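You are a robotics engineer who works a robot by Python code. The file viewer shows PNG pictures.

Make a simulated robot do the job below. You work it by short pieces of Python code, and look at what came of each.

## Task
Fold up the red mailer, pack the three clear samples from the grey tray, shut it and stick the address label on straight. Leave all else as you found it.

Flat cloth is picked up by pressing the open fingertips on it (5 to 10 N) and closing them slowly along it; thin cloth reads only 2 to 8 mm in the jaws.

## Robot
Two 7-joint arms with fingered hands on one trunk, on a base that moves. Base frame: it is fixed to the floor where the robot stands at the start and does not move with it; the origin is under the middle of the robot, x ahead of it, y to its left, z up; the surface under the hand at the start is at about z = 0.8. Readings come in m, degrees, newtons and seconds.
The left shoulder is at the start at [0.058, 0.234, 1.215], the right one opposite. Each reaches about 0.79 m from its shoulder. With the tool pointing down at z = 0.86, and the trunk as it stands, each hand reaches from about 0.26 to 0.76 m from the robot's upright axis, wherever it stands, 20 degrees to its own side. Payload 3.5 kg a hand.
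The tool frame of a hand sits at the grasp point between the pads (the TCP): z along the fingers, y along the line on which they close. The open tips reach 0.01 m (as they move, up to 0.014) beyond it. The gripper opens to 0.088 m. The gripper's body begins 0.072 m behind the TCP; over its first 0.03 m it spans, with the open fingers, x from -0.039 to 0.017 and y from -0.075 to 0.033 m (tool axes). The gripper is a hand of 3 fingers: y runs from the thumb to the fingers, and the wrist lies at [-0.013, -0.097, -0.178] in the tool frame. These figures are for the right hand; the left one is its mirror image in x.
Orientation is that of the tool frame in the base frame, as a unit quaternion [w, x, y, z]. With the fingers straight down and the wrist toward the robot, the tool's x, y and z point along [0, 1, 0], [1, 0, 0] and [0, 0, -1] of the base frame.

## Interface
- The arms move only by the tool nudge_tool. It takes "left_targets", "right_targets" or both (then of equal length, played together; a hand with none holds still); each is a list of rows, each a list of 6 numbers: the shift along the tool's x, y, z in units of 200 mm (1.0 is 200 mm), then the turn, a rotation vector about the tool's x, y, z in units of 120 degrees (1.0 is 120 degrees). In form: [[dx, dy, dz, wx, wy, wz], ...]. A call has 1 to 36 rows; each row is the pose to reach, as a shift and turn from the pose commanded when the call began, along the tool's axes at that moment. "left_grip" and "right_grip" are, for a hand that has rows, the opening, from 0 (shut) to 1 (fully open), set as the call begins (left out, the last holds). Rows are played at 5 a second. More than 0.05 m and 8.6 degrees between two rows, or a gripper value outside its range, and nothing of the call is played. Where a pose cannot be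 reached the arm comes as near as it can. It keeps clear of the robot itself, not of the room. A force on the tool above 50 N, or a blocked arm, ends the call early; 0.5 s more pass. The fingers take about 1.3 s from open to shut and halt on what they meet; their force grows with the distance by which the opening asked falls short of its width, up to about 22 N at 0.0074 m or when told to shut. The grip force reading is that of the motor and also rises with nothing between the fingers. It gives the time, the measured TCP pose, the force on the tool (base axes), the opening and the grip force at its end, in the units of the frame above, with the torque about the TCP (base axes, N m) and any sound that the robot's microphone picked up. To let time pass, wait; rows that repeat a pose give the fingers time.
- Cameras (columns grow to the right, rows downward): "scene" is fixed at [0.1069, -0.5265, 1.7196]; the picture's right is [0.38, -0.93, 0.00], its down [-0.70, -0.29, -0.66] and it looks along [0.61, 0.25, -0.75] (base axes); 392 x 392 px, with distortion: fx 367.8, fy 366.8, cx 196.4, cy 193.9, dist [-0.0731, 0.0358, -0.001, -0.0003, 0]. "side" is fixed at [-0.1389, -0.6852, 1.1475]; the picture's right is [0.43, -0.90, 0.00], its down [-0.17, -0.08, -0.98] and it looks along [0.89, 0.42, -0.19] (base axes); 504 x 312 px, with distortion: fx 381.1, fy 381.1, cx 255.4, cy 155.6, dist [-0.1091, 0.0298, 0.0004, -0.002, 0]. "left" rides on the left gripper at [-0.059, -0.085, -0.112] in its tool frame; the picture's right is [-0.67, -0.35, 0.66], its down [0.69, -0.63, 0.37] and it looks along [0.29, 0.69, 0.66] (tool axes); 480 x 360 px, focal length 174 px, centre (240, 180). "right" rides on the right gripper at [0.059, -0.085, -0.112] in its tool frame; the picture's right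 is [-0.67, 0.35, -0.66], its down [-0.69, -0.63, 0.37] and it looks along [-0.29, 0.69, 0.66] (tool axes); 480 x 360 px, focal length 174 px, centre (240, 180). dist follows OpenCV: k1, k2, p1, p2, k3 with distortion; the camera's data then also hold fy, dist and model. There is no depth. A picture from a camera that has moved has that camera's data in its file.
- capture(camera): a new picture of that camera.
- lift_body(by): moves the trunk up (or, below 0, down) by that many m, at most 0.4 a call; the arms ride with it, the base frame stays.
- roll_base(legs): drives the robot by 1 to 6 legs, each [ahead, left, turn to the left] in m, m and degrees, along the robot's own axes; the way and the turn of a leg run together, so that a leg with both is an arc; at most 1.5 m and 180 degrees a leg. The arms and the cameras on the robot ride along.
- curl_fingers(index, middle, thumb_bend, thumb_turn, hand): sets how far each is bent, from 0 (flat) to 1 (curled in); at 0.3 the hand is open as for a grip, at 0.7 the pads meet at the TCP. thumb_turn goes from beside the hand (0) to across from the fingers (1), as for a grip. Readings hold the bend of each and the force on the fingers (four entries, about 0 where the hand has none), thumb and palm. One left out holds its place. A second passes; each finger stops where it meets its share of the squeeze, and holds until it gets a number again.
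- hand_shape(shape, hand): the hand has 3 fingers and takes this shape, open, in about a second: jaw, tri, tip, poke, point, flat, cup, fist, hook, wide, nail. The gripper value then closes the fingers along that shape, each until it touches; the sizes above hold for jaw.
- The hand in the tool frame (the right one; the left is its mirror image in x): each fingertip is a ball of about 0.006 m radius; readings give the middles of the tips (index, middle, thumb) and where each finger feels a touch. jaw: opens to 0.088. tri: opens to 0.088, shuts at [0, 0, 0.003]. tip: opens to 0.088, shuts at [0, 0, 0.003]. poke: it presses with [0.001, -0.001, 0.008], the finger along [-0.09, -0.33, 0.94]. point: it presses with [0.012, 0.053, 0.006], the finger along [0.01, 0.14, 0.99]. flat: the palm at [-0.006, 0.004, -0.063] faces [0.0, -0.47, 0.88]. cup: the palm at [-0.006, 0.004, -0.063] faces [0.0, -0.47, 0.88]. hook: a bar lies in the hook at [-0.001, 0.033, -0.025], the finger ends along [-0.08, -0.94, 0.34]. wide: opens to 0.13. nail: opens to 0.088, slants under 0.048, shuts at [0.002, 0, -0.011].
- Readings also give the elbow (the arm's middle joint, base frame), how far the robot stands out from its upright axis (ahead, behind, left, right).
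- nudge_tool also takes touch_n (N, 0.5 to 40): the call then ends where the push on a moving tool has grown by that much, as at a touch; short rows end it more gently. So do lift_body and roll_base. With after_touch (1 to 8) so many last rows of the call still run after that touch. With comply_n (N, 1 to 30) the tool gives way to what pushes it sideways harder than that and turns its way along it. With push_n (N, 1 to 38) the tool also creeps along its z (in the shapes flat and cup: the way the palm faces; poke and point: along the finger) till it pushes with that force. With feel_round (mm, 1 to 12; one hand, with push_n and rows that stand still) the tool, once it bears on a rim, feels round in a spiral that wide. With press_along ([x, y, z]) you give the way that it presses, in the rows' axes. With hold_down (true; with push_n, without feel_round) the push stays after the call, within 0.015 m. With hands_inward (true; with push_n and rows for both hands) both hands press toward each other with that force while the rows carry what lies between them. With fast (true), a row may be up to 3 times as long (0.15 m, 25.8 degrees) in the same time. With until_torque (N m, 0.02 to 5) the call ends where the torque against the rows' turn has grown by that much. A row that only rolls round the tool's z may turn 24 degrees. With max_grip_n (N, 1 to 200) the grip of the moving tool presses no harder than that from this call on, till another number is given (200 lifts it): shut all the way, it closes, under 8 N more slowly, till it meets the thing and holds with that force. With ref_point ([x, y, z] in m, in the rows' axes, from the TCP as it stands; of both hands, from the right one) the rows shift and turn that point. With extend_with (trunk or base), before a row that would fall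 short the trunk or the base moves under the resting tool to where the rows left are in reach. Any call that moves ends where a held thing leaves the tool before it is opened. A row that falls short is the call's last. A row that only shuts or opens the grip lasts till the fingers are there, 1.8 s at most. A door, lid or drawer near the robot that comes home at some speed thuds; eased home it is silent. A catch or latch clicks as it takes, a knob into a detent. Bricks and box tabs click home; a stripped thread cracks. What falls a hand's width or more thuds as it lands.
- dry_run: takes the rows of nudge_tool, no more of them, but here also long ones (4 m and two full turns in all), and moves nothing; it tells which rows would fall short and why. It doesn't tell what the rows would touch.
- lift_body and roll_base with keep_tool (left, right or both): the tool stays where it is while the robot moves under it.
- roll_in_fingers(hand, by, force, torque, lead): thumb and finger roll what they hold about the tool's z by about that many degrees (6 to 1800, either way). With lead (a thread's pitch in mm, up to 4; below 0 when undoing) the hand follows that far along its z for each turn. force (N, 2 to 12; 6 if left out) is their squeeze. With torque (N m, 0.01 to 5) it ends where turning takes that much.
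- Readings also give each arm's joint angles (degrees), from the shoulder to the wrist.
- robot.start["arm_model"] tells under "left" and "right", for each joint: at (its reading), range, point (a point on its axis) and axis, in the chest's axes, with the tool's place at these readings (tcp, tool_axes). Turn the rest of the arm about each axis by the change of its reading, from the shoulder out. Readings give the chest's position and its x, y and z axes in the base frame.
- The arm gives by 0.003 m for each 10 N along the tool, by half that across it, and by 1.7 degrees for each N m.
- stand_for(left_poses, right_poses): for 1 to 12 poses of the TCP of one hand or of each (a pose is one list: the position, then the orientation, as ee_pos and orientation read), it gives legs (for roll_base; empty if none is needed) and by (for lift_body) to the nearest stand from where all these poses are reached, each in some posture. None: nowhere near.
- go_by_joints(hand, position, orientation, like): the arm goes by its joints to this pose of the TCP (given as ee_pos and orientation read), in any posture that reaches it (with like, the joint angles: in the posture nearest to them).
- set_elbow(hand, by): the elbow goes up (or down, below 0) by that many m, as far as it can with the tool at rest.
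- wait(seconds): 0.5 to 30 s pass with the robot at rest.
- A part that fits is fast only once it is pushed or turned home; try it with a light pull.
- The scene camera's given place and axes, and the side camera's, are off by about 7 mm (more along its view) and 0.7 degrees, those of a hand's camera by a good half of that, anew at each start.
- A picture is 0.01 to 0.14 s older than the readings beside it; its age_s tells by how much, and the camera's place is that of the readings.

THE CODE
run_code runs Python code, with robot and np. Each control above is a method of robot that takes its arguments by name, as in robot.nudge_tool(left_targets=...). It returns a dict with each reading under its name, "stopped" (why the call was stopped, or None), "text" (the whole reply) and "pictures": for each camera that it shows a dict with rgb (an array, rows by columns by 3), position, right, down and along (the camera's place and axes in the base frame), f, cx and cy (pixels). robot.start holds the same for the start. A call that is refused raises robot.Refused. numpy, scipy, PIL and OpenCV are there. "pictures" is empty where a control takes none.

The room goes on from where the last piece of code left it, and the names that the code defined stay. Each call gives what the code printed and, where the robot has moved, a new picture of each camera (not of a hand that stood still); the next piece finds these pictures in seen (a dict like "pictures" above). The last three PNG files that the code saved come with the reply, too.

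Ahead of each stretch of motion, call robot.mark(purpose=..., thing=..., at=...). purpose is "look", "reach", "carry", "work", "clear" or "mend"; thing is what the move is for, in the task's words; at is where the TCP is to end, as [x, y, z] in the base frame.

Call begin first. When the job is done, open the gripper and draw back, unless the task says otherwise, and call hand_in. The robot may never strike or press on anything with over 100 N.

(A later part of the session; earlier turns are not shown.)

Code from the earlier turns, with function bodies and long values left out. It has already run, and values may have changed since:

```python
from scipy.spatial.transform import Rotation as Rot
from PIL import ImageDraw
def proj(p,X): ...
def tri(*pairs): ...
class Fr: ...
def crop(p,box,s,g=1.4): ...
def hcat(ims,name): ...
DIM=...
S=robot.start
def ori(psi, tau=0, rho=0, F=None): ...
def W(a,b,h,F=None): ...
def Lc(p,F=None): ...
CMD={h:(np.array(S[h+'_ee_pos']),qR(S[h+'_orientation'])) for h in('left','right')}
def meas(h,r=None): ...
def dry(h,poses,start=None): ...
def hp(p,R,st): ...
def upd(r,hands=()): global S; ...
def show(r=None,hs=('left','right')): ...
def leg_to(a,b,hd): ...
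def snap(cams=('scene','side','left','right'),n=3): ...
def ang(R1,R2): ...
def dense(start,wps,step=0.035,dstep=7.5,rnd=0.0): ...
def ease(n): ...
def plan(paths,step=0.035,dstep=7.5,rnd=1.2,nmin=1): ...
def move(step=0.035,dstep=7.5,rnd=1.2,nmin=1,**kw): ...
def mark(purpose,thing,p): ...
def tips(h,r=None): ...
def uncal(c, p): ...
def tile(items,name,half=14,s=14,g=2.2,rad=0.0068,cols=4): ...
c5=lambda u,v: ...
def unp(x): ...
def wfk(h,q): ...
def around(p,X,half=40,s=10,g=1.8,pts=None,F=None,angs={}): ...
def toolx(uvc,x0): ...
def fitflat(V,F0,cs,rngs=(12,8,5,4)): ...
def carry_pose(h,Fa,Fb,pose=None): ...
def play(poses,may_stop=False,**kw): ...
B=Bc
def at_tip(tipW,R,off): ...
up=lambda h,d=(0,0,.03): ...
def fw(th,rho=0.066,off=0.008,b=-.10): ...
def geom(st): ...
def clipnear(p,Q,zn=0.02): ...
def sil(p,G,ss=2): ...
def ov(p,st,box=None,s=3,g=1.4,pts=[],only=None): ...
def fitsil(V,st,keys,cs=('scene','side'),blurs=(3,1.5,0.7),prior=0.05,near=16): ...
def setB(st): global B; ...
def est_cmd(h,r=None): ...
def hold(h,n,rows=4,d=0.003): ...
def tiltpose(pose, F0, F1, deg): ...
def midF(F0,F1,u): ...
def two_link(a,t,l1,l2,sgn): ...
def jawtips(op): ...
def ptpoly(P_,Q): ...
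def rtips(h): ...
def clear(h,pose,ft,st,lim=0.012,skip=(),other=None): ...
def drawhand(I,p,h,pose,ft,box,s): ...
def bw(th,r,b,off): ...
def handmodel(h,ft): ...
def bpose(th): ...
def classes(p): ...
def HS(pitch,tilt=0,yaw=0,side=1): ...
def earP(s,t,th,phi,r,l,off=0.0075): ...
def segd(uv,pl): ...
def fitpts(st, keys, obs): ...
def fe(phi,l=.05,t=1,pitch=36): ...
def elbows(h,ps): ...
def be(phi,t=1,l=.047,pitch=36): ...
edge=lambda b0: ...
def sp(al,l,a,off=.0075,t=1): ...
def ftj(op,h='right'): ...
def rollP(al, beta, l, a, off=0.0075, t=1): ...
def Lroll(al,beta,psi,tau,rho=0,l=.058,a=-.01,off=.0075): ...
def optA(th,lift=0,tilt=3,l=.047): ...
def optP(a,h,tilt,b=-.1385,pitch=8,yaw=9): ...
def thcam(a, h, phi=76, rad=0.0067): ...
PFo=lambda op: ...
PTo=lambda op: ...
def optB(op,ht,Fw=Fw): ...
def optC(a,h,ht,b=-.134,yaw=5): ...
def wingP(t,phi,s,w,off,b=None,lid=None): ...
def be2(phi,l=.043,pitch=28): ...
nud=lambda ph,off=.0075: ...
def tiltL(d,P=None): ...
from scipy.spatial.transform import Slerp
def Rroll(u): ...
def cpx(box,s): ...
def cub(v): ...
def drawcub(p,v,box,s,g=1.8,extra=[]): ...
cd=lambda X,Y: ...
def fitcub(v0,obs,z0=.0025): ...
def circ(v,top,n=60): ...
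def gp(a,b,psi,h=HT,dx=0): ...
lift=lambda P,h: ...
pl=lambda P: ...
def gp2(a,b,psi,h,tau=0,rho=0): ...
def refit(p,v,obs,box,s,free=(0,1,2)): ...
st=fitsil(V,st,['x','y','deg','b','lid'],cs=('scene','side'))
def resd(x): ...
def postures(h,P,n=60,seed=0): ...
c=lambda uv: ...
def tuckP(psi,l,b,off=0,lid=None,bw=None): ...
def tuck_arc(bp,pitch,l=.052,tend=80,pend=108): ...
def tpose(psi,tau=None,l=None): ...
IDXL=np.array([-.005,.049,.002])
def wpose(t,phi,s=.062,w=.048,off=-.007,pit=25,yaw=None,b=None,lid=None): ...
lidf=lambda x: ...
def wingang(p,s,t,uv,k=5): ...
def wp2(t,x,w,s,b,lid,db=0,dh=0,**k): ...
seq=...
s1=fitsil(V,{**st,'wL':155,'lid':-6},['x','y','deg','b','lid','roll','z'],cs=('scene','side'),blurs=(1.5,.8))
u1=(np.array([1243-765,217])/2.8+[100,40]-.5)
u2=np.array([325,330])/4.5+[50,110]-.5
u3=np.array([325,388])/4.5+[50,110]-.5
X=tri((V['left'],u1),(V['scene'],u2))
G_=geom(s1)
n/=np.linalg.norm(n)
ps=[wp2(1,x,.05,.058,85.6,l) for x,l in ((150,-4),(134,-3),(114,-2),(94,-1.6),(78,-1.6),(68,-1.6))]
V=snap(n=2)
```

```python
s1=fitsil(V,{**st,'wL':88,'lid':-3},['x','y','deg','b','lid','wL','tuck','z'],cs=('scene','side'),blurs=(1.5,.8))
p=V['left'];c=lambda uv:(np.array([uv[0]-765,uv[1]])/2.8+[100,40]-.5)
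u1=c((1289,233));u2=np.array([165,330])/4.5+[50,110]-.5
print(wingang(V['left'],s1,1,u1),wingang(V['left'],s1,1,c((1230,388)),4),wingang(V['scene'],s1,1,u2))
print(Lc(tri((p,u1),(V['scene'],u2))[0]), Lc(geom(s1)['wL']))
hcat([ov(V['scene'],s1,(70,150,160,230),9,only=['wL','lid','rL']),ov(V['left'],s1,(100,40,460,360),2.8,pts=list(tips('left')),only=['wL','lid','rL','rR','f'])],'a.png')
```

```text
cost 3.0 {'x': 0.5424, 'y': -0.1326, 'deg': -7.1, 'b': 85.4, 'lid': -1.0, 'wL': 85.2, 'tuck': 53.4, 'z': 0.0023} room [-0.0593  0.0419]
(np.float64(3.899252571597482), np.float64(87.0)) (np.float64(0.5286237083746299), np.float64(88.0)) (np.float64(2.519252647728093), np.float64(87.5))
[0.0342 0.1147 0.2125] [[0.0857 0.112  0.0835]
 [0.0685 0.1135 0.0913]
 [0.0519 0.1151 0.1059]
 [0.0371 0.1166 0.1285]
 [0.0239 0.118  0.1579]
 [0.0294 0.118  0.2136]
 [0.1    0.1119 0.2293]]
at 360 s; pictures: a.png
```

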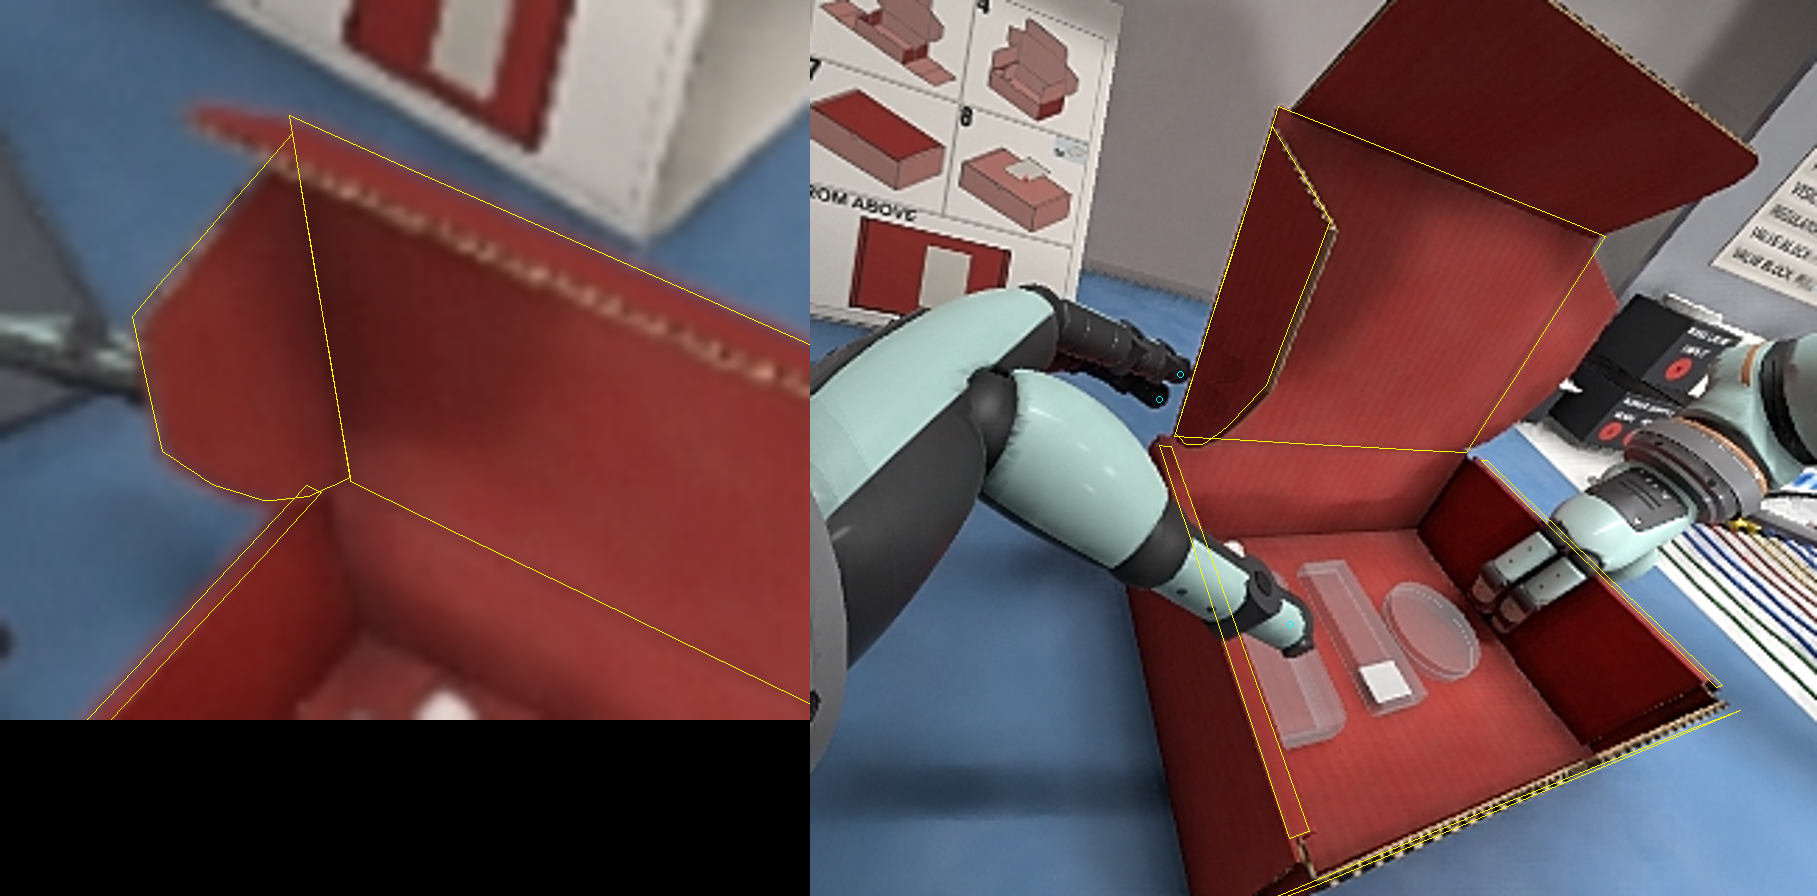

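```python
st.update(wL=87.5,tuck=54,lid=-1.2,b=85.5,x=.5427,y=-.1326,deg=-7.0);setB(st)
p=V['left'];I=crop(p,(205,185,325,360),6,1.8);d=ImageDraw.Draw(I)
for b_,col in((.115,(0,255,255)),(.125,(255,255,0))):
    for a_ in np.linspace(-.075,.075,7):
        u,v=(proj(p,W(a_,b_,.082))+.5-[205,185])*6;d.ellipse([u-2,v-2,u+2,v+2],outline=col)
I.save('a.png');print(DIM)
RH=ori(-90,28,0);MID=np.array([.002,.05,.003])
HL=at_tip(W(0,.1205,.088),RH,MID);HLu=(HL[0]+[0,0,.02],RH)
wp=[(W(-.008,.155,.13),Slerp([0,1],Rot.from_matrix([CMD['left'][1],RH]))(.3).as_matrix()),(W(-.006,.17,.10),Slerp([0,1],Rot.from_matrix([CMD['left'][1],RH]))(.8).as_matrix()),HLu]
CMD['left']=meas('left')
ps=plan({'left':wp},step=.025,dstep=7,rnd=.9)['left']
for P,e in zip(ps+[HL],elbows('left',ps+[HL])): print(Lc(P[0]+P[1]@MID),clear('left',P,ftj(.088),st,.02),e[1].round(),round(e[2],3))
print(dry('left',ps+[HL])['text'])
```

```text
{'A': 0.0795, 'Bw': 0.1235, 'H': 0.078, 'E': 0.1205, 'EL': 0.0745, 'LD': 0.1555, 'LW': 0.1125, 'TL': 0.072, 'TW': 0.108, 'WL': 0.069, 'SH': 0.079, 'BR': 0.0065, 'IH': 0.0755}
[0.0515 0.1394 0.1354] {'indextip/wL': 14} [ 25.  66. -50. 119.  -4. -12. 138.] 0.0
[0.0485 0.1395 0.1381] {'indextip/wL': 13} [ 25.  67. -50. 117.  -9.  -5. 134.] 0.0
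[0.0447 0.1394 0.1406] {'indextip/wL': 13} [ 26.  68. -50. 115. -13.   2. 130.] 0.0
[0.0405 0.1392 0.1426] {'indextip/wL': 13} [ 26.  68. -49. 113. -18.   8. 126.] 0.0
[0.0369 0.1382 0.143 ] {'indextip/wL': 11, 'middletip/wL': 19} [ 27.  68. -49. 110. -22.  14. 121.] 0.0
[0.034  0.1363 0.1416] {'indextip/wL': 9, 'middletip/wL': 17} [ 28.  68. -49. 108. -26.  20. 116.] 0.0
[0.0308 0.1344 0.1396] {'indextip/wL': 8, 'middletip/wL': 15} [ 29.  67. -49. 105. -29.  26. 111.] 0.0
[0.0272 0.1327 0.137 ] {'indextip/wL': 9, 'middletip/wL': 13} [ 30.  66. -50. 103. -33.  31. 106.] 0.0
[0.0232 0.1313 0.134 ] {'indextip/wL': 11, 'middletip/wL': 12} [ 32.  66. -50. 101. -36.  36. 101.] 0.0
[0.0188 0.1302 0.1305] {'indextip/wL': 16, 'middletip/wL': 13} [ 34.  65. -51.  99. -40.  41.  96.] 0.0
[0.0142 0.1294 0.1265] {'middletip/wL': 15} [ 35.  65. -52.  97. -43.  45.  91.] 0.0
[0.0098 0.1275 0.1219] {'middletip/wL': 17} [ 37.  64. -53.  95. -46.  48.  86.] 0.0
[0.0057 0.1245 0.1166] {'middle/wL': 19, 'middletip/wL': 17} [ 39.  63. -54.  94. -50.  52.  82.] 0.0
[0.0018 0.1216 0.1108] {'middle/wL': 17, 'middletip/wL': 17} [ 41.  62. -56.  93. -53.  54.  77.] 0.0
[0.     0.1205 0.108 ] {'middle/wL': 17, 'middletip/wL': 17, 'indextip/sL': 19, 'indextip/rL': 19, 'indextip/iL': 19} [ 42.  62. -56.  92. -55.  55.  75.] 0.0
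[0.     0.1205 0.088 ] {'indextip/fL': 10, 'middletip/fL': 18, 'indextip/bL': 17, 'middletip/bL': 11, 'indextip/sL': 0, 'middletip/sL': 1, 'indextip/rL': -1, 'middletip/rL': 0, 'indextip/iL': 0, 'middletip/iL': 1} [ 41.  60. -57.  90. -55.  56.  73.] 0.0
every row is in reach
left fingertips at the last pose, as now bent (base frame): [[0.548, -0.012, 0.89], [0.562, -0.015, 0.89], [0.564, 0.075, 0.845]]
at 360 s; pictures: scene, side, a.png
```

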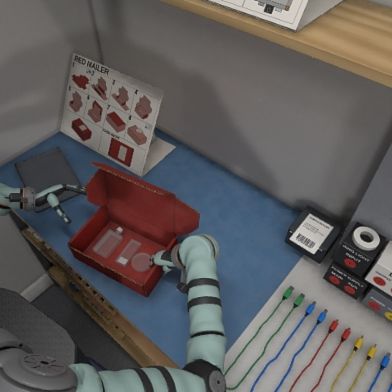

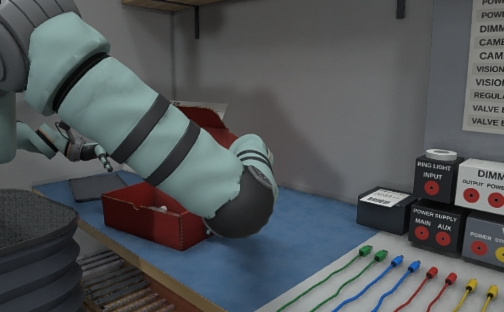

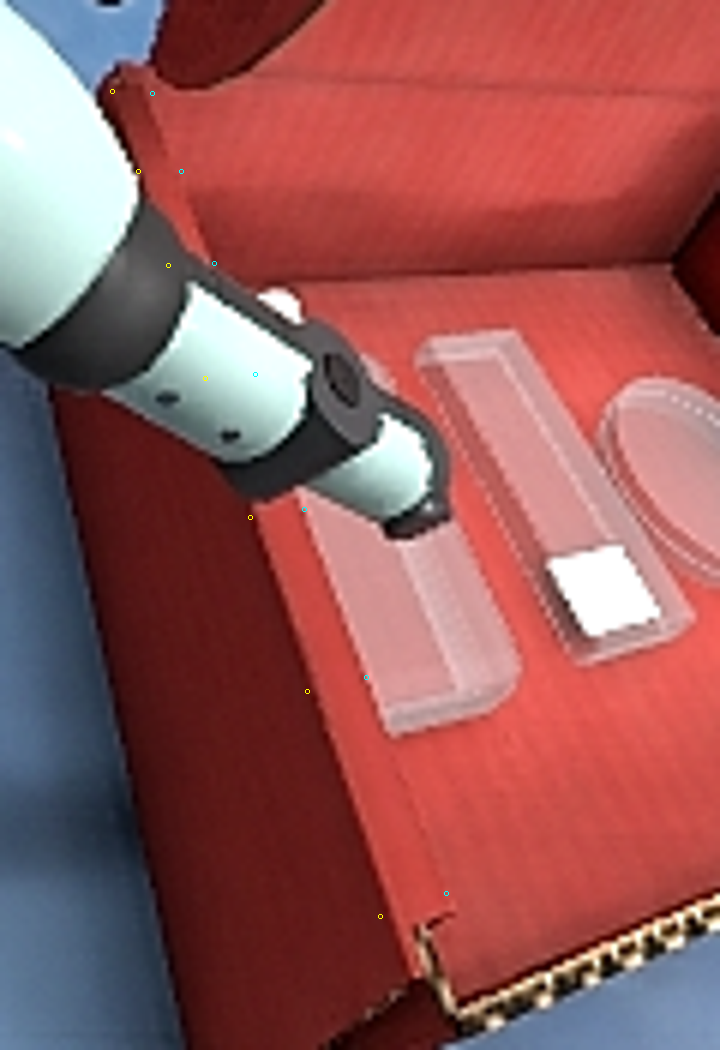

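```python
sl=Slerp([0,1],Rot.from_matrix([CMD['left'][1],RH]))
wp=[at_tip(W(.036,.146,.134),sl(.3).as_matrix(),MID),at_tip(W(.010,.138,.116),sl(.78).as_matrix(),MID),at_tip(W(-.002,.1205,.097),RH,MID)]
mark('reach','left wall of the red mailer, to hold it down',HL[0])
move(left=wp,step=.025,dstep=7.3,rnd=.9);show();print(Lc(tips('left')))
V=snap(n=2)
p=V['left'];I=crop(p,(180,120,300,230),8,1.8);d=ImageDraw.Draw(I)
for b_,col in((.115,(0,255,255)),(.125,(255,255,0))):
    for a_ in np.linspace(-.075,.075,11):
        u,v=(proj(p,W(a_,b_,.082))+.5-[180,120])*8;d.ellipse([u-2,v-2,u+2,v+2],outline=col)
for t in tips('left'):
    u,v=(proj(p,t)+.5-[180,120])*8;d.ellipse([u-4,v-4,u+4,v+4],outline=(255,0,255))
hcat([I,ov(V['scene'],st,(55,175,135,255),11,only=['rL'],pts=list(tips('left')))],'a.png')
```

```text
t 363.0 stopped None
  >> right_still pressing with: 18
  >> right_touch: [[0.0044, 0.0189, 0.0018], [-0.0091, 0.0196, 0.0024], [0.0005, 0.0101, 0.0013]]
  >> left joints allow a turn about the tool's z of: [230.0, -40.0]
  left [-0.0049  0.1655  0.076 ] cmd [-0.004   0.1661  0.0762] F [-0.3  0.2  1.2] op 0.0821 ff [0.1, 0.0, 0.0, 0.1, 0.0, 0.1] q [40, 61, -54, 92, -57, 56, 75]
  right [-0.0016 -0.1363  0.0156] cmd [-0.0017 -0.1365  0.0103] F [-0.7 -1.1 17.8] op 0.011 ff [5.4, 2.1, 0.0, 0.0, 11.7, 14.3] q [36, 38, -35, 88, 105, -86, -35]
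[[-0.0106  0.1211  0.0975]
 [ 0.0033  0.1198  0.0961]
 [-0.0052  0.2084  0.0519]]
at 363 s; pictures: scene, left, side, a.png
```

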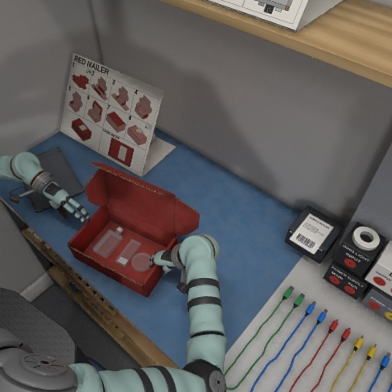

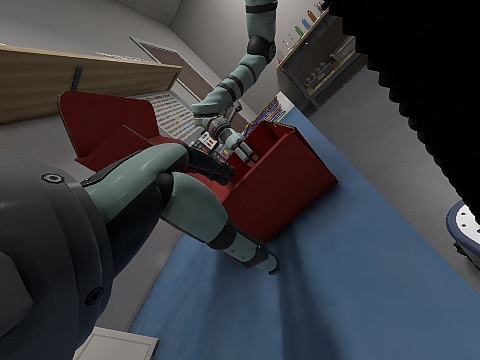

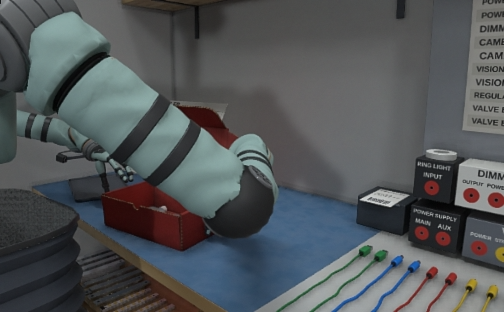

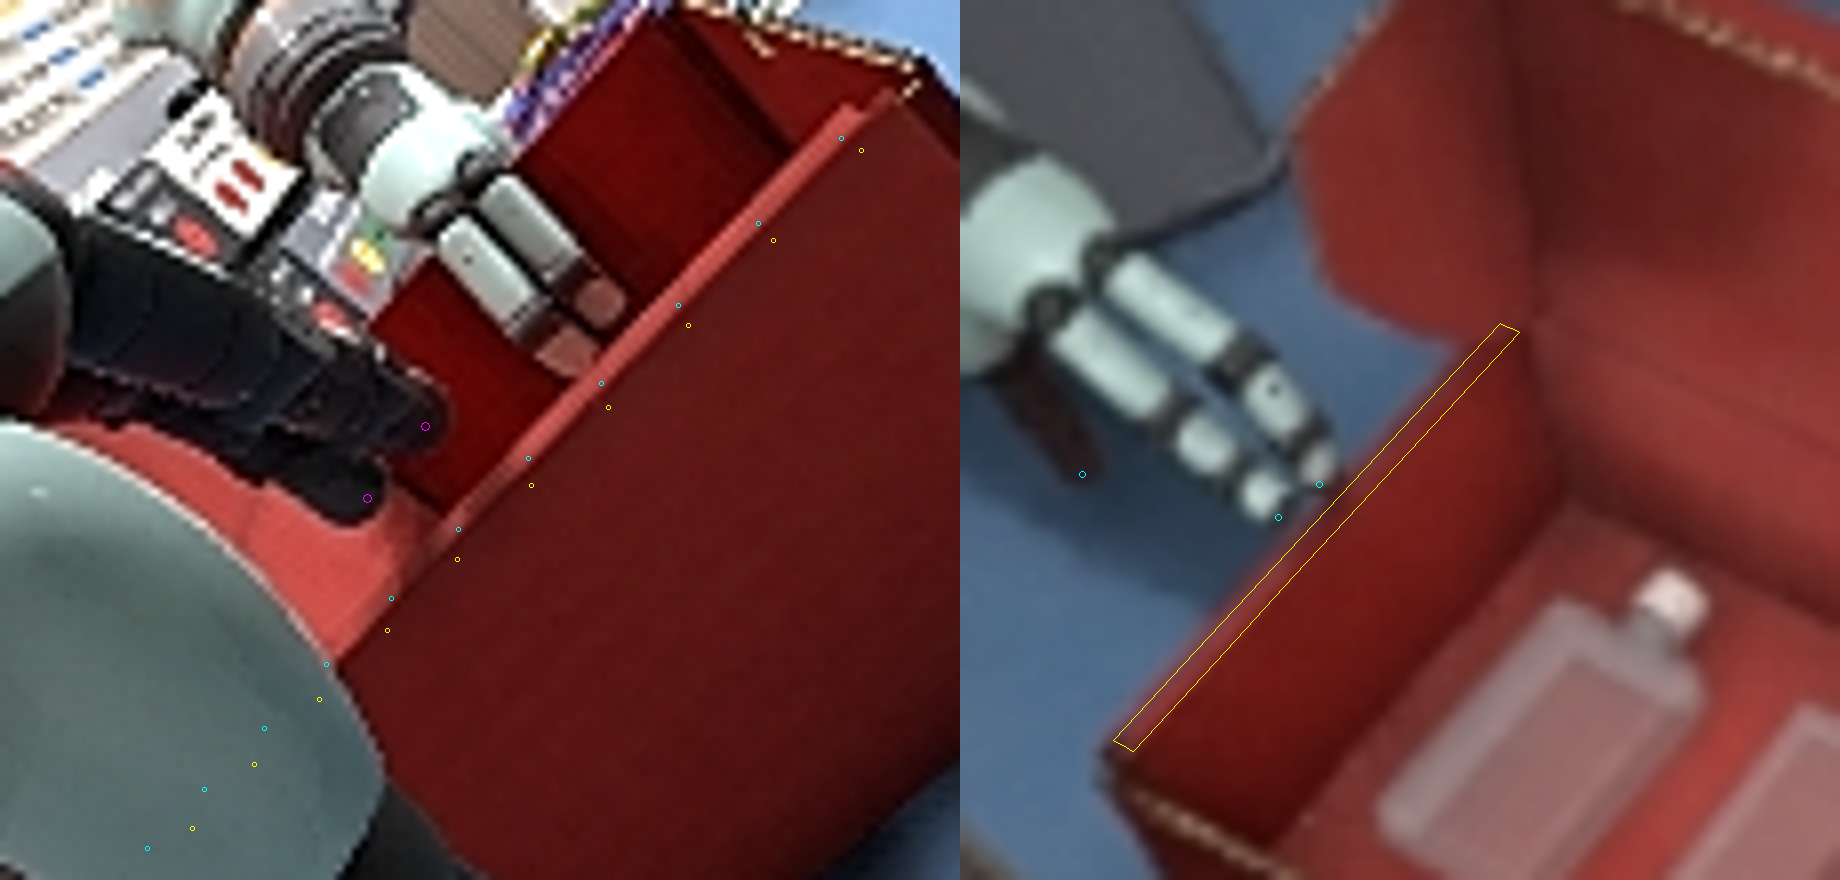

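```python
CMD['left']=meas('left')
r=move(left=[up('left',(0,0,-.013))],step=.004,touch_n=3,max_grip_n=200);show();print(Lc(tips('left')))
tc=[np.array(x) for x in eval([l for l in S['text'].split('\n') if l.startswith('left_touch')][0].split(':')[1].replace('-,','None,').replace(', -]',', None]').replace('[-,','[None,')) if x is not None]
P=meas('left');print([Lc(P[0]+P[1]@x) for x in tc])
```

```text
t 364.5 stopped None
  >> left_touch: [-, [0.0089, 0.0479, 0.0087], -]
  >> right_still pressing with: 18
  >> right_touch: [[0.0051, 0.0186, 0.0034], [-0.0082, 0.0189, 0.0017], [-0.0006, 0.0103, 0.0008]]
  >> left joints allow a turn about the tool's z of: [230.0, -140.0]
  left [-0.007   0.1641  0.0649] cmd [-0.0049  0.1655  0.063 ] F [-0.4  0.7  2.1] op 0.0829 ff [0.2, 1.8, 0.1, 0.0, 0.0, 0.1] q [39, 60, -54, 91, -57, 56, 73]
  right [-0.0029 -0.1353  0.0166] cmd [-0.0017 -0.1365  0.0103] F [ 0.4  0.2 17.7] op 0.0109 ff [5.4, 1.8, 0.0, 0.0, 11.9, 14.6] q [36, 38, -35, 88, 105, -86, -35]
[[-0.0123  0.1192  0.0865]
 [ 0.0012  0.1184  0.0851]
 [-0.0074  0.2069  0.0406]]
[array([0.0017, 0.1177, 0.0799])]
at 364 s; pictures: scene, left, side
```

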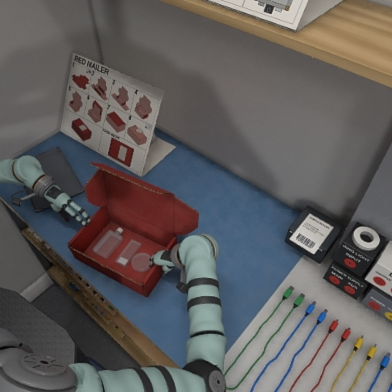

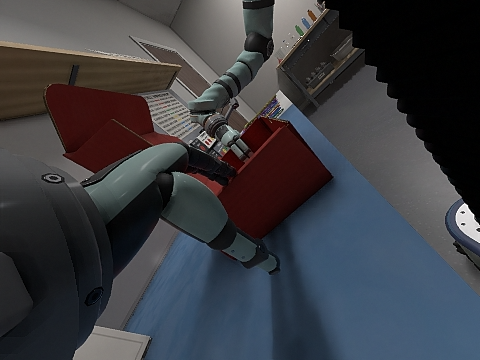

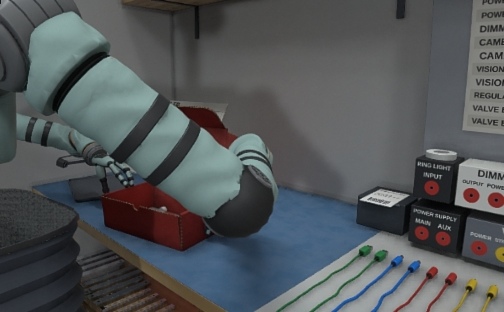

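```python
V=snap(n=2)
p=V['left'];I=crop(p,(180,120,300,230),8,2.2);d=ImageDraw.Draw(I)
for b_,col in((.115,(0,255,255)),(.125,(255,255,0))):
    for a_ in np.linspace(-.075,.075,11):
        u,v=(proj(p,W(a_,b_,.080))+.5-[180,120])*8;d.ellipse([u-2,v-2,u+2,v+2],outline=col)
hcat([I,crop(V['scene'],(55,175,135,255),11)],'a.png')
I=crop(p,(200,100,360,280),5,2.2);d=ImageDraw.Draw(I)
for X in [W(a_,.125,0) for a_ in np.linspace(-.0795,.0795,7)]+[W(-.0795,.125,h_) for h_ in np.linspace(0,.08,5)]:
    u,v=(proj(p,X)+.5-[200,100])*5;d.ellipse([u-2,v-2,u+2,v+2],outline=(255,255,0))
hcat([I,crop(V['right'],(130,60,330,200),5,1.8)],'b.png')
```

```text
at 364 s; pictures: a.png, b.png
```

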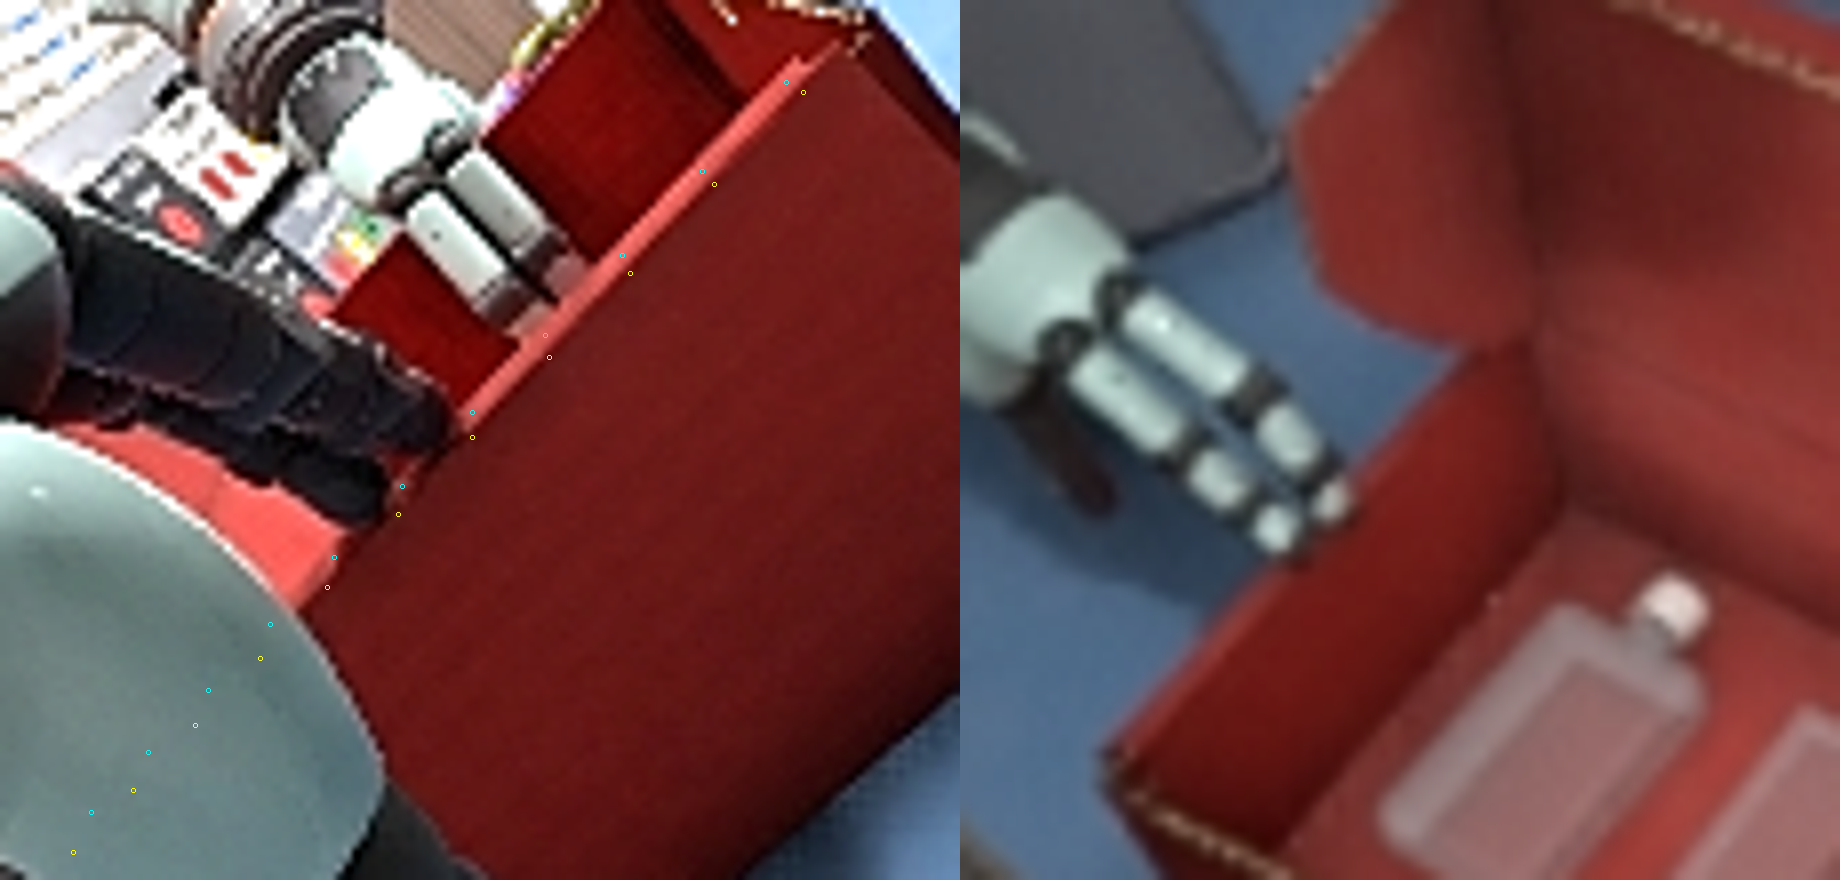

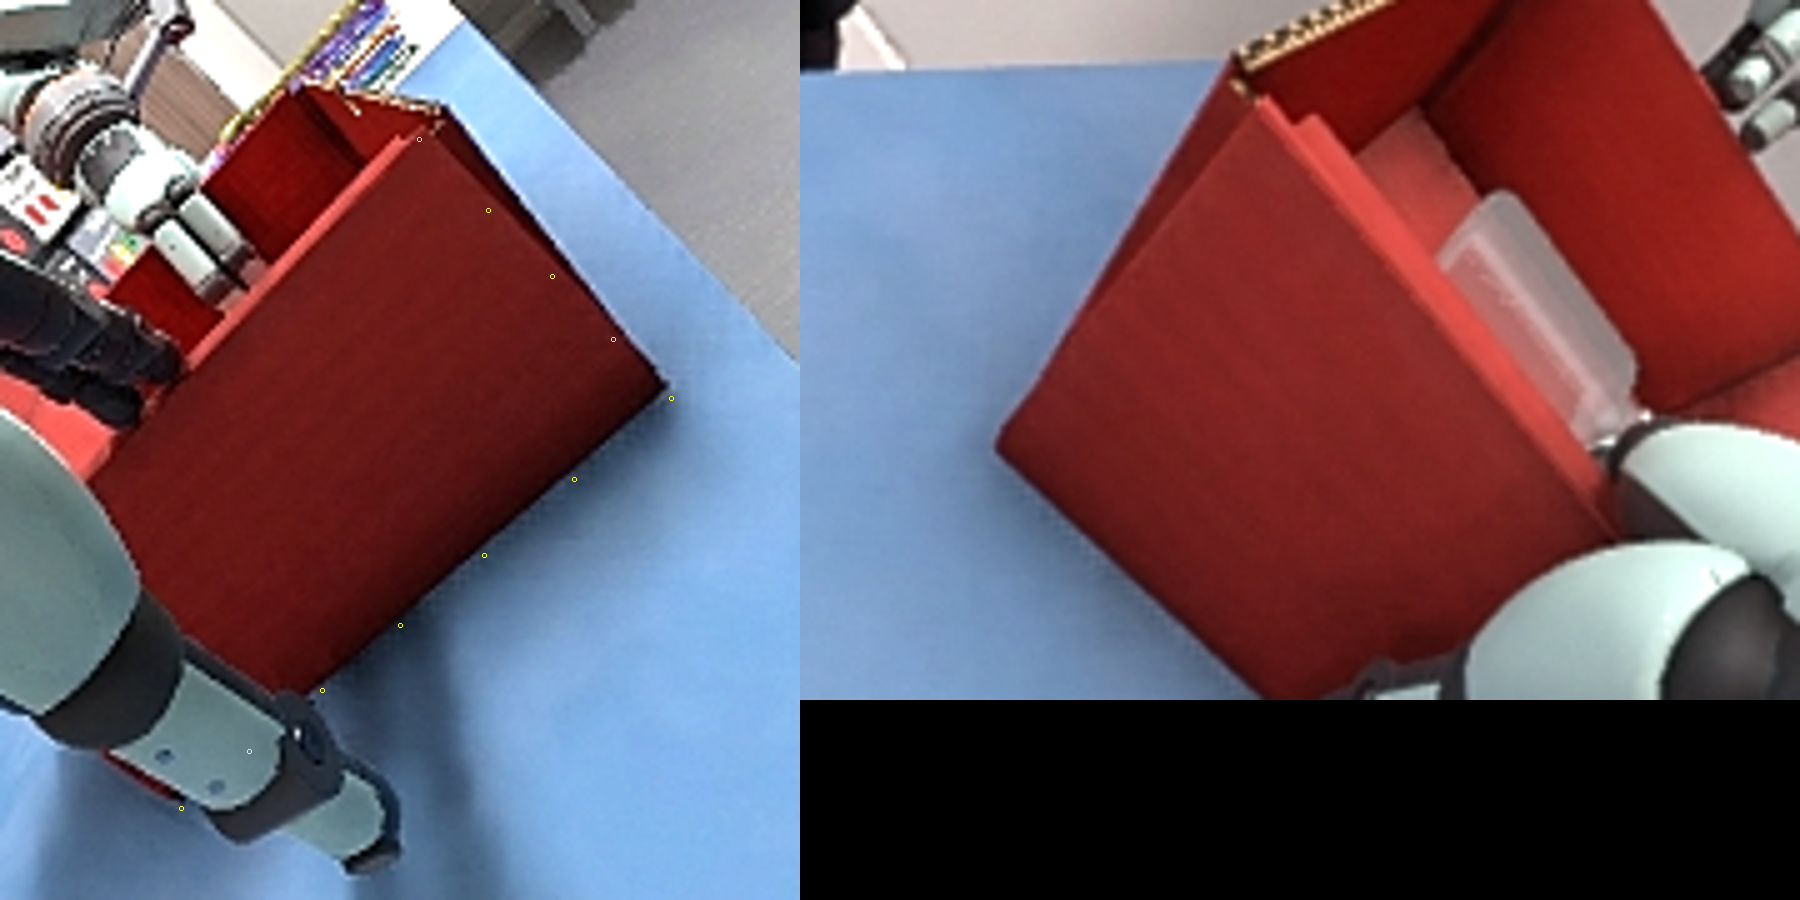

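```python
def holdv(h,n,rows=5,d=.003):
    R=meas(h)[1];ax=R.T@np.array([0,0,-1.])
    upd(robot.nudge_tool(**{h+'_targets':[list(map(float,np.r_[ax*d/.2*min(1,(i+1)/2),0,0,0])) for i in range(rows)]},push_n=n,hold_down=True,press_along=list(map(float,ax))));CMD[h]=est_cmd(h)
def touches(h):
    L=[l for l in S['text'].split('\n') if l.startswith(h+'_touch')]
    if not L: return None
    s=L[0].split(':')[1].strip().replace('[-,','[None,').replace(' -,',' None,').replace(' -]',' None]');P=meas(h)
    return [None if x is None else Lc(P[0]+P[1]@np.array(x)) for x in eval(s)]
mark('work','hold the red mailer down',meas('left')[0])
holdv('left',16);show();print(Lc(tips('left')),touches('left'))
V=snap(n=2)
hcat([crop(V['left'],(180,120,300,230),6,2.2),crop(V['scene'],(55,175,135,255),8),crop(V['right'],(280,40,380,130),7,1.8)],'a.png')
```

```text
t 366.0 stopped None
  >> left_mean force: [0.55, 2.79, 12.65]
  >> left_still pressing with: 16
  >> left_touch: [[-0.0046, 0.0503, 0.0046], [0.0084, 0.051, 0.005], -]
  >> right_mean force: [1.64, -0.47, 17.41]
  >> right_still pressing with: 18
  >> right_touch: [[0.0051, 0.019, 0.0032], [-0.0092, 0.0191, 0.0015], [0.0, 0.0104, 0.0009]]
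  >> left joints allow a turn about the tool's z of: [230.0, -140.0]
  left [-0.0062  0.1637  0.0589] cmd [-0.0062  0.1623  0.055 ] F [-0.3  2.5 14.2] op 0.0802 ff [5.7, 9.0, 0.0, 0.0, 0.0, 0.0] q [38, 58, -54, 89, -56, 58, 71]
  right [-0.0031 -0.1354  0.0165] cmd [-0.0017 -0.1365  0.0103] F [ 0.9  0.8 17.9] op 0.0109 ff [5.3, 1.9, 0.0, 0.1, 11.6, 14.4] q [36, 37, -35, 88, 105, -86, -35]
[[-0.0111  0.1186  0.0831]
 [ 0.0021  0.1173  0.0832]
 [-0.0065  0.2059  0.0336]] [array([-0.011 ,  0.1177,  0.0797]), array([0.002 , 0.1168, 0.0797]), None]
at 366 s; pictures: scene, left, side
```

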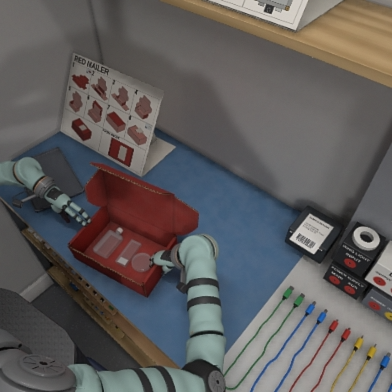

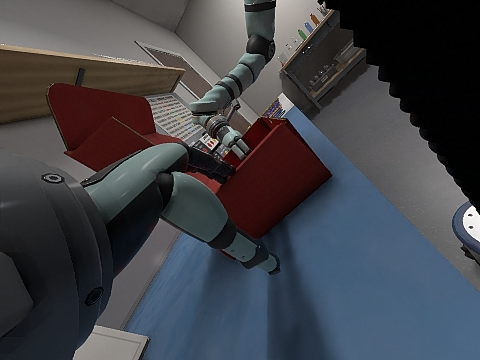

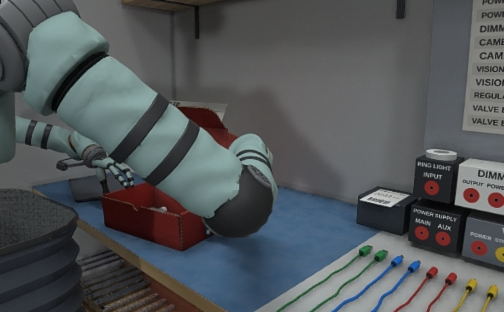

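```python
hcat([crop(V['left'],(180,120,300,230),6,2.2),crop(V['scene'],(55,175,135,255),8),crop(V['right'],(280,40,380,130),7,1.8)],'c.png')
CMD['right']=meas('right');P0=CMD['right'];othL=(meas('left'),rtips('left'))
MIDR=np.array([-.002,.05,.003])
W0=wpose(-1,0,off=-.014);W0b=wpose(-1,0,w=.09,off=-.017)
sl=Slerp([0,1],Rot.from_matrix([P0[1],W0[1]]));Rs=lambda u:sl(u).as_matrix()
rel=[(P0[0]+B.v([0,.002,.001]),P0[1]),(P0[0]+B.v([0,.006,.004]),P0[1])]
wp=[(W(-.003,-.128,.06),P0[1]),(W(-.002,-.135,.105),P0[1]),(W(.01,-.185,.118),Rs(.3)),(W(.035,-.222,.13),Rs(.75)),W0b,W0]
C0=CMD['right'];CMD['right']=rel[-1];ps=rel+plan({'right':wp},step=.028,dstep=7.3,rnd=.9)['right'];CMD['right']=C0
stroke=[(x,wpose(-1,x)) for x in (0,22,50,80,110,137,157,163)]
E=elbows('right',ps+[P for _,P in stroke])
for i,(P,e) in enumerate(zip(ps,E)): print(i,Lc(P[0]),clear('right',P,ftj(.044 if i<7 else .088),st,.012,other=othL),e[1].round(),round(e[2],3))
for (x,P),e in zip(stroke,E[len(ps):]): print(x,Lc(P[0]),clear('right',P,ftj(.088),{**st,'wR':x},.012,other=othL),e[1].round(),Lc(e[0]).round(2),round(e[2],3))
print(dry('right',ps+[P for _,P in stroke])['text'])
```

```text
0 [-0.0031 -0.1334  0.0175] {'indextip/floor': 5, 'middletip/floor': 6, 'palm/fR': 5, 'index/fR': 6, 'indextip/fR': 8, 'middletip/fR': 12, 'palm/bR': 7, 'middle/bR': 7, 'middletip/bR': 8, 'palm/sR': -1, 'index/sR': 5, 'indextip/sR': 11, 'middle/sR': 5, 'middletip/sR': 11, 'palm/rR': -5, 'index/rR': -2, 'middle/rR': -2, 'palm/iR': -5, 'index/iR': -2, 'indextip/iR': 4, 'middle/iR': -2, 'middletip/iR': 4, 'thumbtip/table': 9, 'indextip/table': 8, 'middletip/table': 9} [ 36.  37. -35.  87. 105. -86. -36.] 0.0
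1 [-0.0031 -0.1294  0.0205] {'indextip/floor': 8, 'middletip/floor': 9, 'palm/fR': 9, 'index/fR': 11, 'indextip/fR': 12, 'palm/bR': 11, 'middletip/bR': 12, 'palm/sR': 4, 'index/sR': 9, 'middle/sR': 9, 'palm/rR': 0, 'index/rR': 3, 'middle/rR': 3, 'palm/iR': 0, 'index/iR': 3, 'indextip/iR': 8, 'middle/iR': 3, 'middletip/iR': 8, 'thumbtip/table': 12, 'indextip/table': 11, 'middletip/table': 12} [ 36.  37. -36.  88. 105. -86. -35.] 0.0
2 [-0.0031 -0.1288  0.0369] {'indextip/iR': 9, 'middletip/iR': 9} [ 37.  38. -35.  90. 106. -88. -32.] 0.0
3 [-0.0028 -0.1296  0.0643] {'indextip/fR': 12, 'middletip/bR': 12, 'indextip/iR': 8, 'middletip/iR': 8} [ 39.  41. -35.  93. 109. -89. -28.] 0.0
4 [-0.0022 -0.1334  0.0898] {'indextip/sR': 12, 'middletip/sR': 12, 'indextip/rR': 5, 'middletip/rR': 6, 'indextip/iR': 5, 'middletip/iR': 6} [ 41.  43. -35.  95. 112. -91. -25.] 0.0
5 [-0.0005 -0.1413  0.1049] {} [ 42.  45. -33.  95. 115. -91. -23.] 0.0
6 [ 0.0022 -0.1523  0.1095] {} [ 41.  46. -32.  94. 119. -90. -21.] 0.0
7 [ 0.0049 -0.1639  0.1125] {} [ 40.  47. -30.  91. 122. -89. -19.] 0.0
8 [ 0.0077 -0.1754  0.1155] {} [ 39.  48. -29.  89. 125. -88. -17.] 0.0
9 [ 0.0109 -0.185   0.1181] {} [ 38.  49. -27.  87. 128. -87. -15.] 0.0
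10 [ 0.0145 -0.1917  0.1202] {} [ 37.  49. -26.  85. 130. -85. -12.] 0.0
11 [ 0.0184 -0.1974  0.122 ] {} [ 36.  50. -25.  83. 132. -83. -10.] 0.0
12 [ 0.0222 -0.2031  0.1239] {'middle/wR': 10, 'middletip/wR': 10} [ 34.  50. -25.  82. 133. -81.  -7.] 0.0
13 [ 0.0261 -0.2088  0.1257] {'middletip/wR': 12} [ 33.  50. -24.  81. 135. -79.  -4.] 0.0
14 [ 0.0299 -0.2145  0.1276] {} [ 32.  51. -23.  81. 136. -76.  -1.] 0.0
15 [ 0.0342 -0.2192  0.1295] {} [ 31.  51. -22.  80. 136. -73.   3.] 0.0
16 [ 0.0399 -0.22    0.1316] {} [ 30.  51. -22.  80. 136. -70.   7.] 0.0
17 [ 0.0469 -0.2176  0.134 ] {'indextip/wR': 11} [ 29.  51. -23.  81. 135. -65.  11.] 0.0
18 [ 0.054  -0.215   0.1363] {} [ 28.  51. -23.  82. 134. -60.  16.] 0.0
19 [ 0.0583 -0.2049  0.138 ] {'indextip/wR': 12} [ 28.  51. -24.  84. 131. -55.  21.] 0.0
20 [ 0.0583 -0.1829  0.1387] {'indextip/wR': 7, 'middletip/wR': 9} [ 28.  51. -26.  87. 127. -50.  24.] 0.0
21 [ 0.0575 -0.1706  0.1388] {'indextip/wR': 6, 'middletip/wR': 7} [ 29.  51. -28.  89. 125. -48.  25.] 0.0
0 [ 0.0505 -0.1706  0.1394] {'index/wR': 9, 'indextip/wR': 0, 'middletip/wR': 2} [ 28.  51. -27.  91. 125. -48.  26.] [-0.29 -0.44  0.23] 0.0
22 [ 0.0316 -0.1667  0.1399] {'indextip/wR': 0, 'middletip/wR': 3} [ 23.  54. -27.  99. 118. -39.  28.] [-0.32 -0.45  0.23] 0.0
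50 [ 0.0106 -0.1518  0.1401] {'indextip/wR': -1, 'middletip/wR': 5} [ 19.  58. -31. 108. 102. -25.  37.] [-0.34 -0.46  0.24] 0.0
80 [-0.0029 -0.1256  0.139 ] {'indextip/wR': -2, 'middletip/wR': 5} [ 13.  52. -29. 116.  64. -23.  67.] [-0.36 -0.44  0.2 ] 0.0
110 [-0.0033 -0.0949  0.1365] {'indextip/wR': -2, 'middletip/wR': 4} [  6.  35. -22. 120.  44. -33.  76.] [-0.39 -0.38  0.14] 0.0
137 [ 0.008  -0.0693  0.1332] {'indextip/wR': -3, 'middletip/wR': 1} [  4.  21. -21. 119.  30. -36.  77.] [-0.4  -0.31  0.11] 0.0
157 [ 0.0222 -0.0545  0.1302] {'indextip/wR': -3, 'middletip/wR': -1} [  3.  12. -20. 116.  21. -35.  75.] [-0.4  -0.27  0.1 ] 0.0
163 [ 0.0271 -0.0512  0.1294] {'indextip/lid': 11, 'middletip/lid': 11, 'indextip/wR': -3, 'middletip/wR': -1} [  3.  10. -20. 115.  19. -34.  75.] [-0.4  -0.26  0.1 ] 0.0
every row is in reach
right fingertips at the last pose, as now bent (base frame): [[0.583, -0.196, 0.931], [0.583, -0.203, 0.919], [0.568, -0.19, 0.924]]
at 366 s; pictures: scene, side
```

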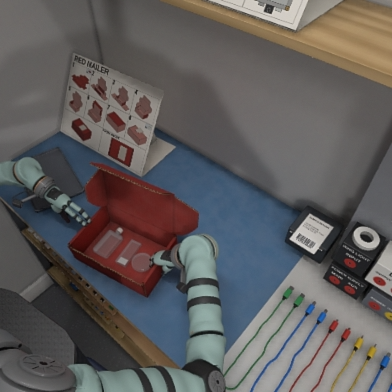

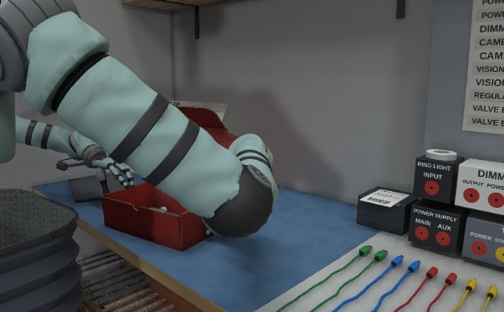

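```python
rel=[(P0[0]+B.v([0,0,.0005]),P0[1]),(P0[0]+B.v([0,.003,.003]),P0[1]),(P0[0]+B.v([0,.007,.009]),P0[1])]
wp=[(W(-.003,-.127,.06),P0[1]),(W(-.002,-.133,.108),P0[1]),(W(.007,-.188,.12),Rs(.3)),(W(.033,-.227,.13),Rs(.75)),W0b,W0]
CMD['right']=rel[-1];ps=rel+plan({'right':wp},step=.028,dstep=7.4,rnd=.9)['right'];CMD['right']=est_cmd('right')
mark('clear','right wall of the red mailer',ps[7][0])
play({'right':ps[:8]},right_grip=.5);show()
print(Lc(meas('right')[0]-CMD['right'][0]+W(0,0,0)))
CMD['right']=meas('right')
mark('reach','right wing of the lid',W0[0])
play({'right':ps[8:]},right_grip=1.0,max_grip_n=200);show();print(Lc(tips('right')),Lc(tips('left')))
V=snap(n=2)
hcat([ov(V['scene'],st,(50,110,240,310),4.5,only=['lid','tuck','wL','wR','f']),ov(V['right'],st,(20,40,380,360),2.8,only=['lid','tuck','wL','wR','rR'],pts=list(tips('right')))],'a.png')
```

```text
t 368.4 stopped None
  >> left_still pressing with: 16
  >> left_touch: [[-0.005, 0.0446, 0.0064], [0.0101, 0.047, 0.0063], -]
  >> right joints allow a turn about the tool's z of: [130.0, -80.0]
  left [-0.0067  0.1611  0.0624] cmd [-0.0062  0.1623  0.055 ] F [-1.  -0.2 17.4] op 0.08 ff [8.5, 9.7, 0.0, 0.0, 0.0, 0.0] q [38, 59, -54, 90, -56, 57, 71]
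  right [-0.0016 -0.1553  0.1118] cmd [ 0.0012 -0.1525  0.1123] F [-0.1 -0.4 -0.2] op 0.0454 ff [0.0, 0.1, 0.1, 0.0, 0.0, 0.0] q [41, 47, -32, 96, 119, -89, -20]
[-0.0028 -0.0028 -0.0005]
t 372.6 stopped None
  >> left_still pressing with: 16
  >> left_touch: [[-0.0049, 0.0456, 0.0059], [0.0089, 0.0493, 0.0068], -]
  >> right joints allow a turn about the tool's z of: [130.0, -80.0]
  left [-0.0056  0.1626  0.063 ] cmd [-0.0062  0.1623  0.055 ] F [-0.6  1.4 14.4] op 0.0804 ff [10.6, 4.6, 0.0, 0.1, 0.0, 0.0] q [38, 59, -54, 90, -56, 57, 71]
  right [ 0.0591 -0.1705  0.138 ] cmd [ 0.0575 -0.1706  0.1388] F [0.4 0.1 0.2] op 0.081 ff [0.2, 0.0, 0.0, 0.0, 0.0, 0.1] q [29, 52, -29, 91, 123, -46, 27]
[[ 0.1056 -0.1603  0.1376]
 [ 0.1077 -0.1646  0.1258]
 [ 0.0095 -0.1762  0.1401]] [[-0.011   0.1198  0.0829]
 [ 0.0026  0.1177  0.0846]
 [-0.0059  0.2049  0.0377]]
at 377 s; pictures: scene, right, side, a.png
```

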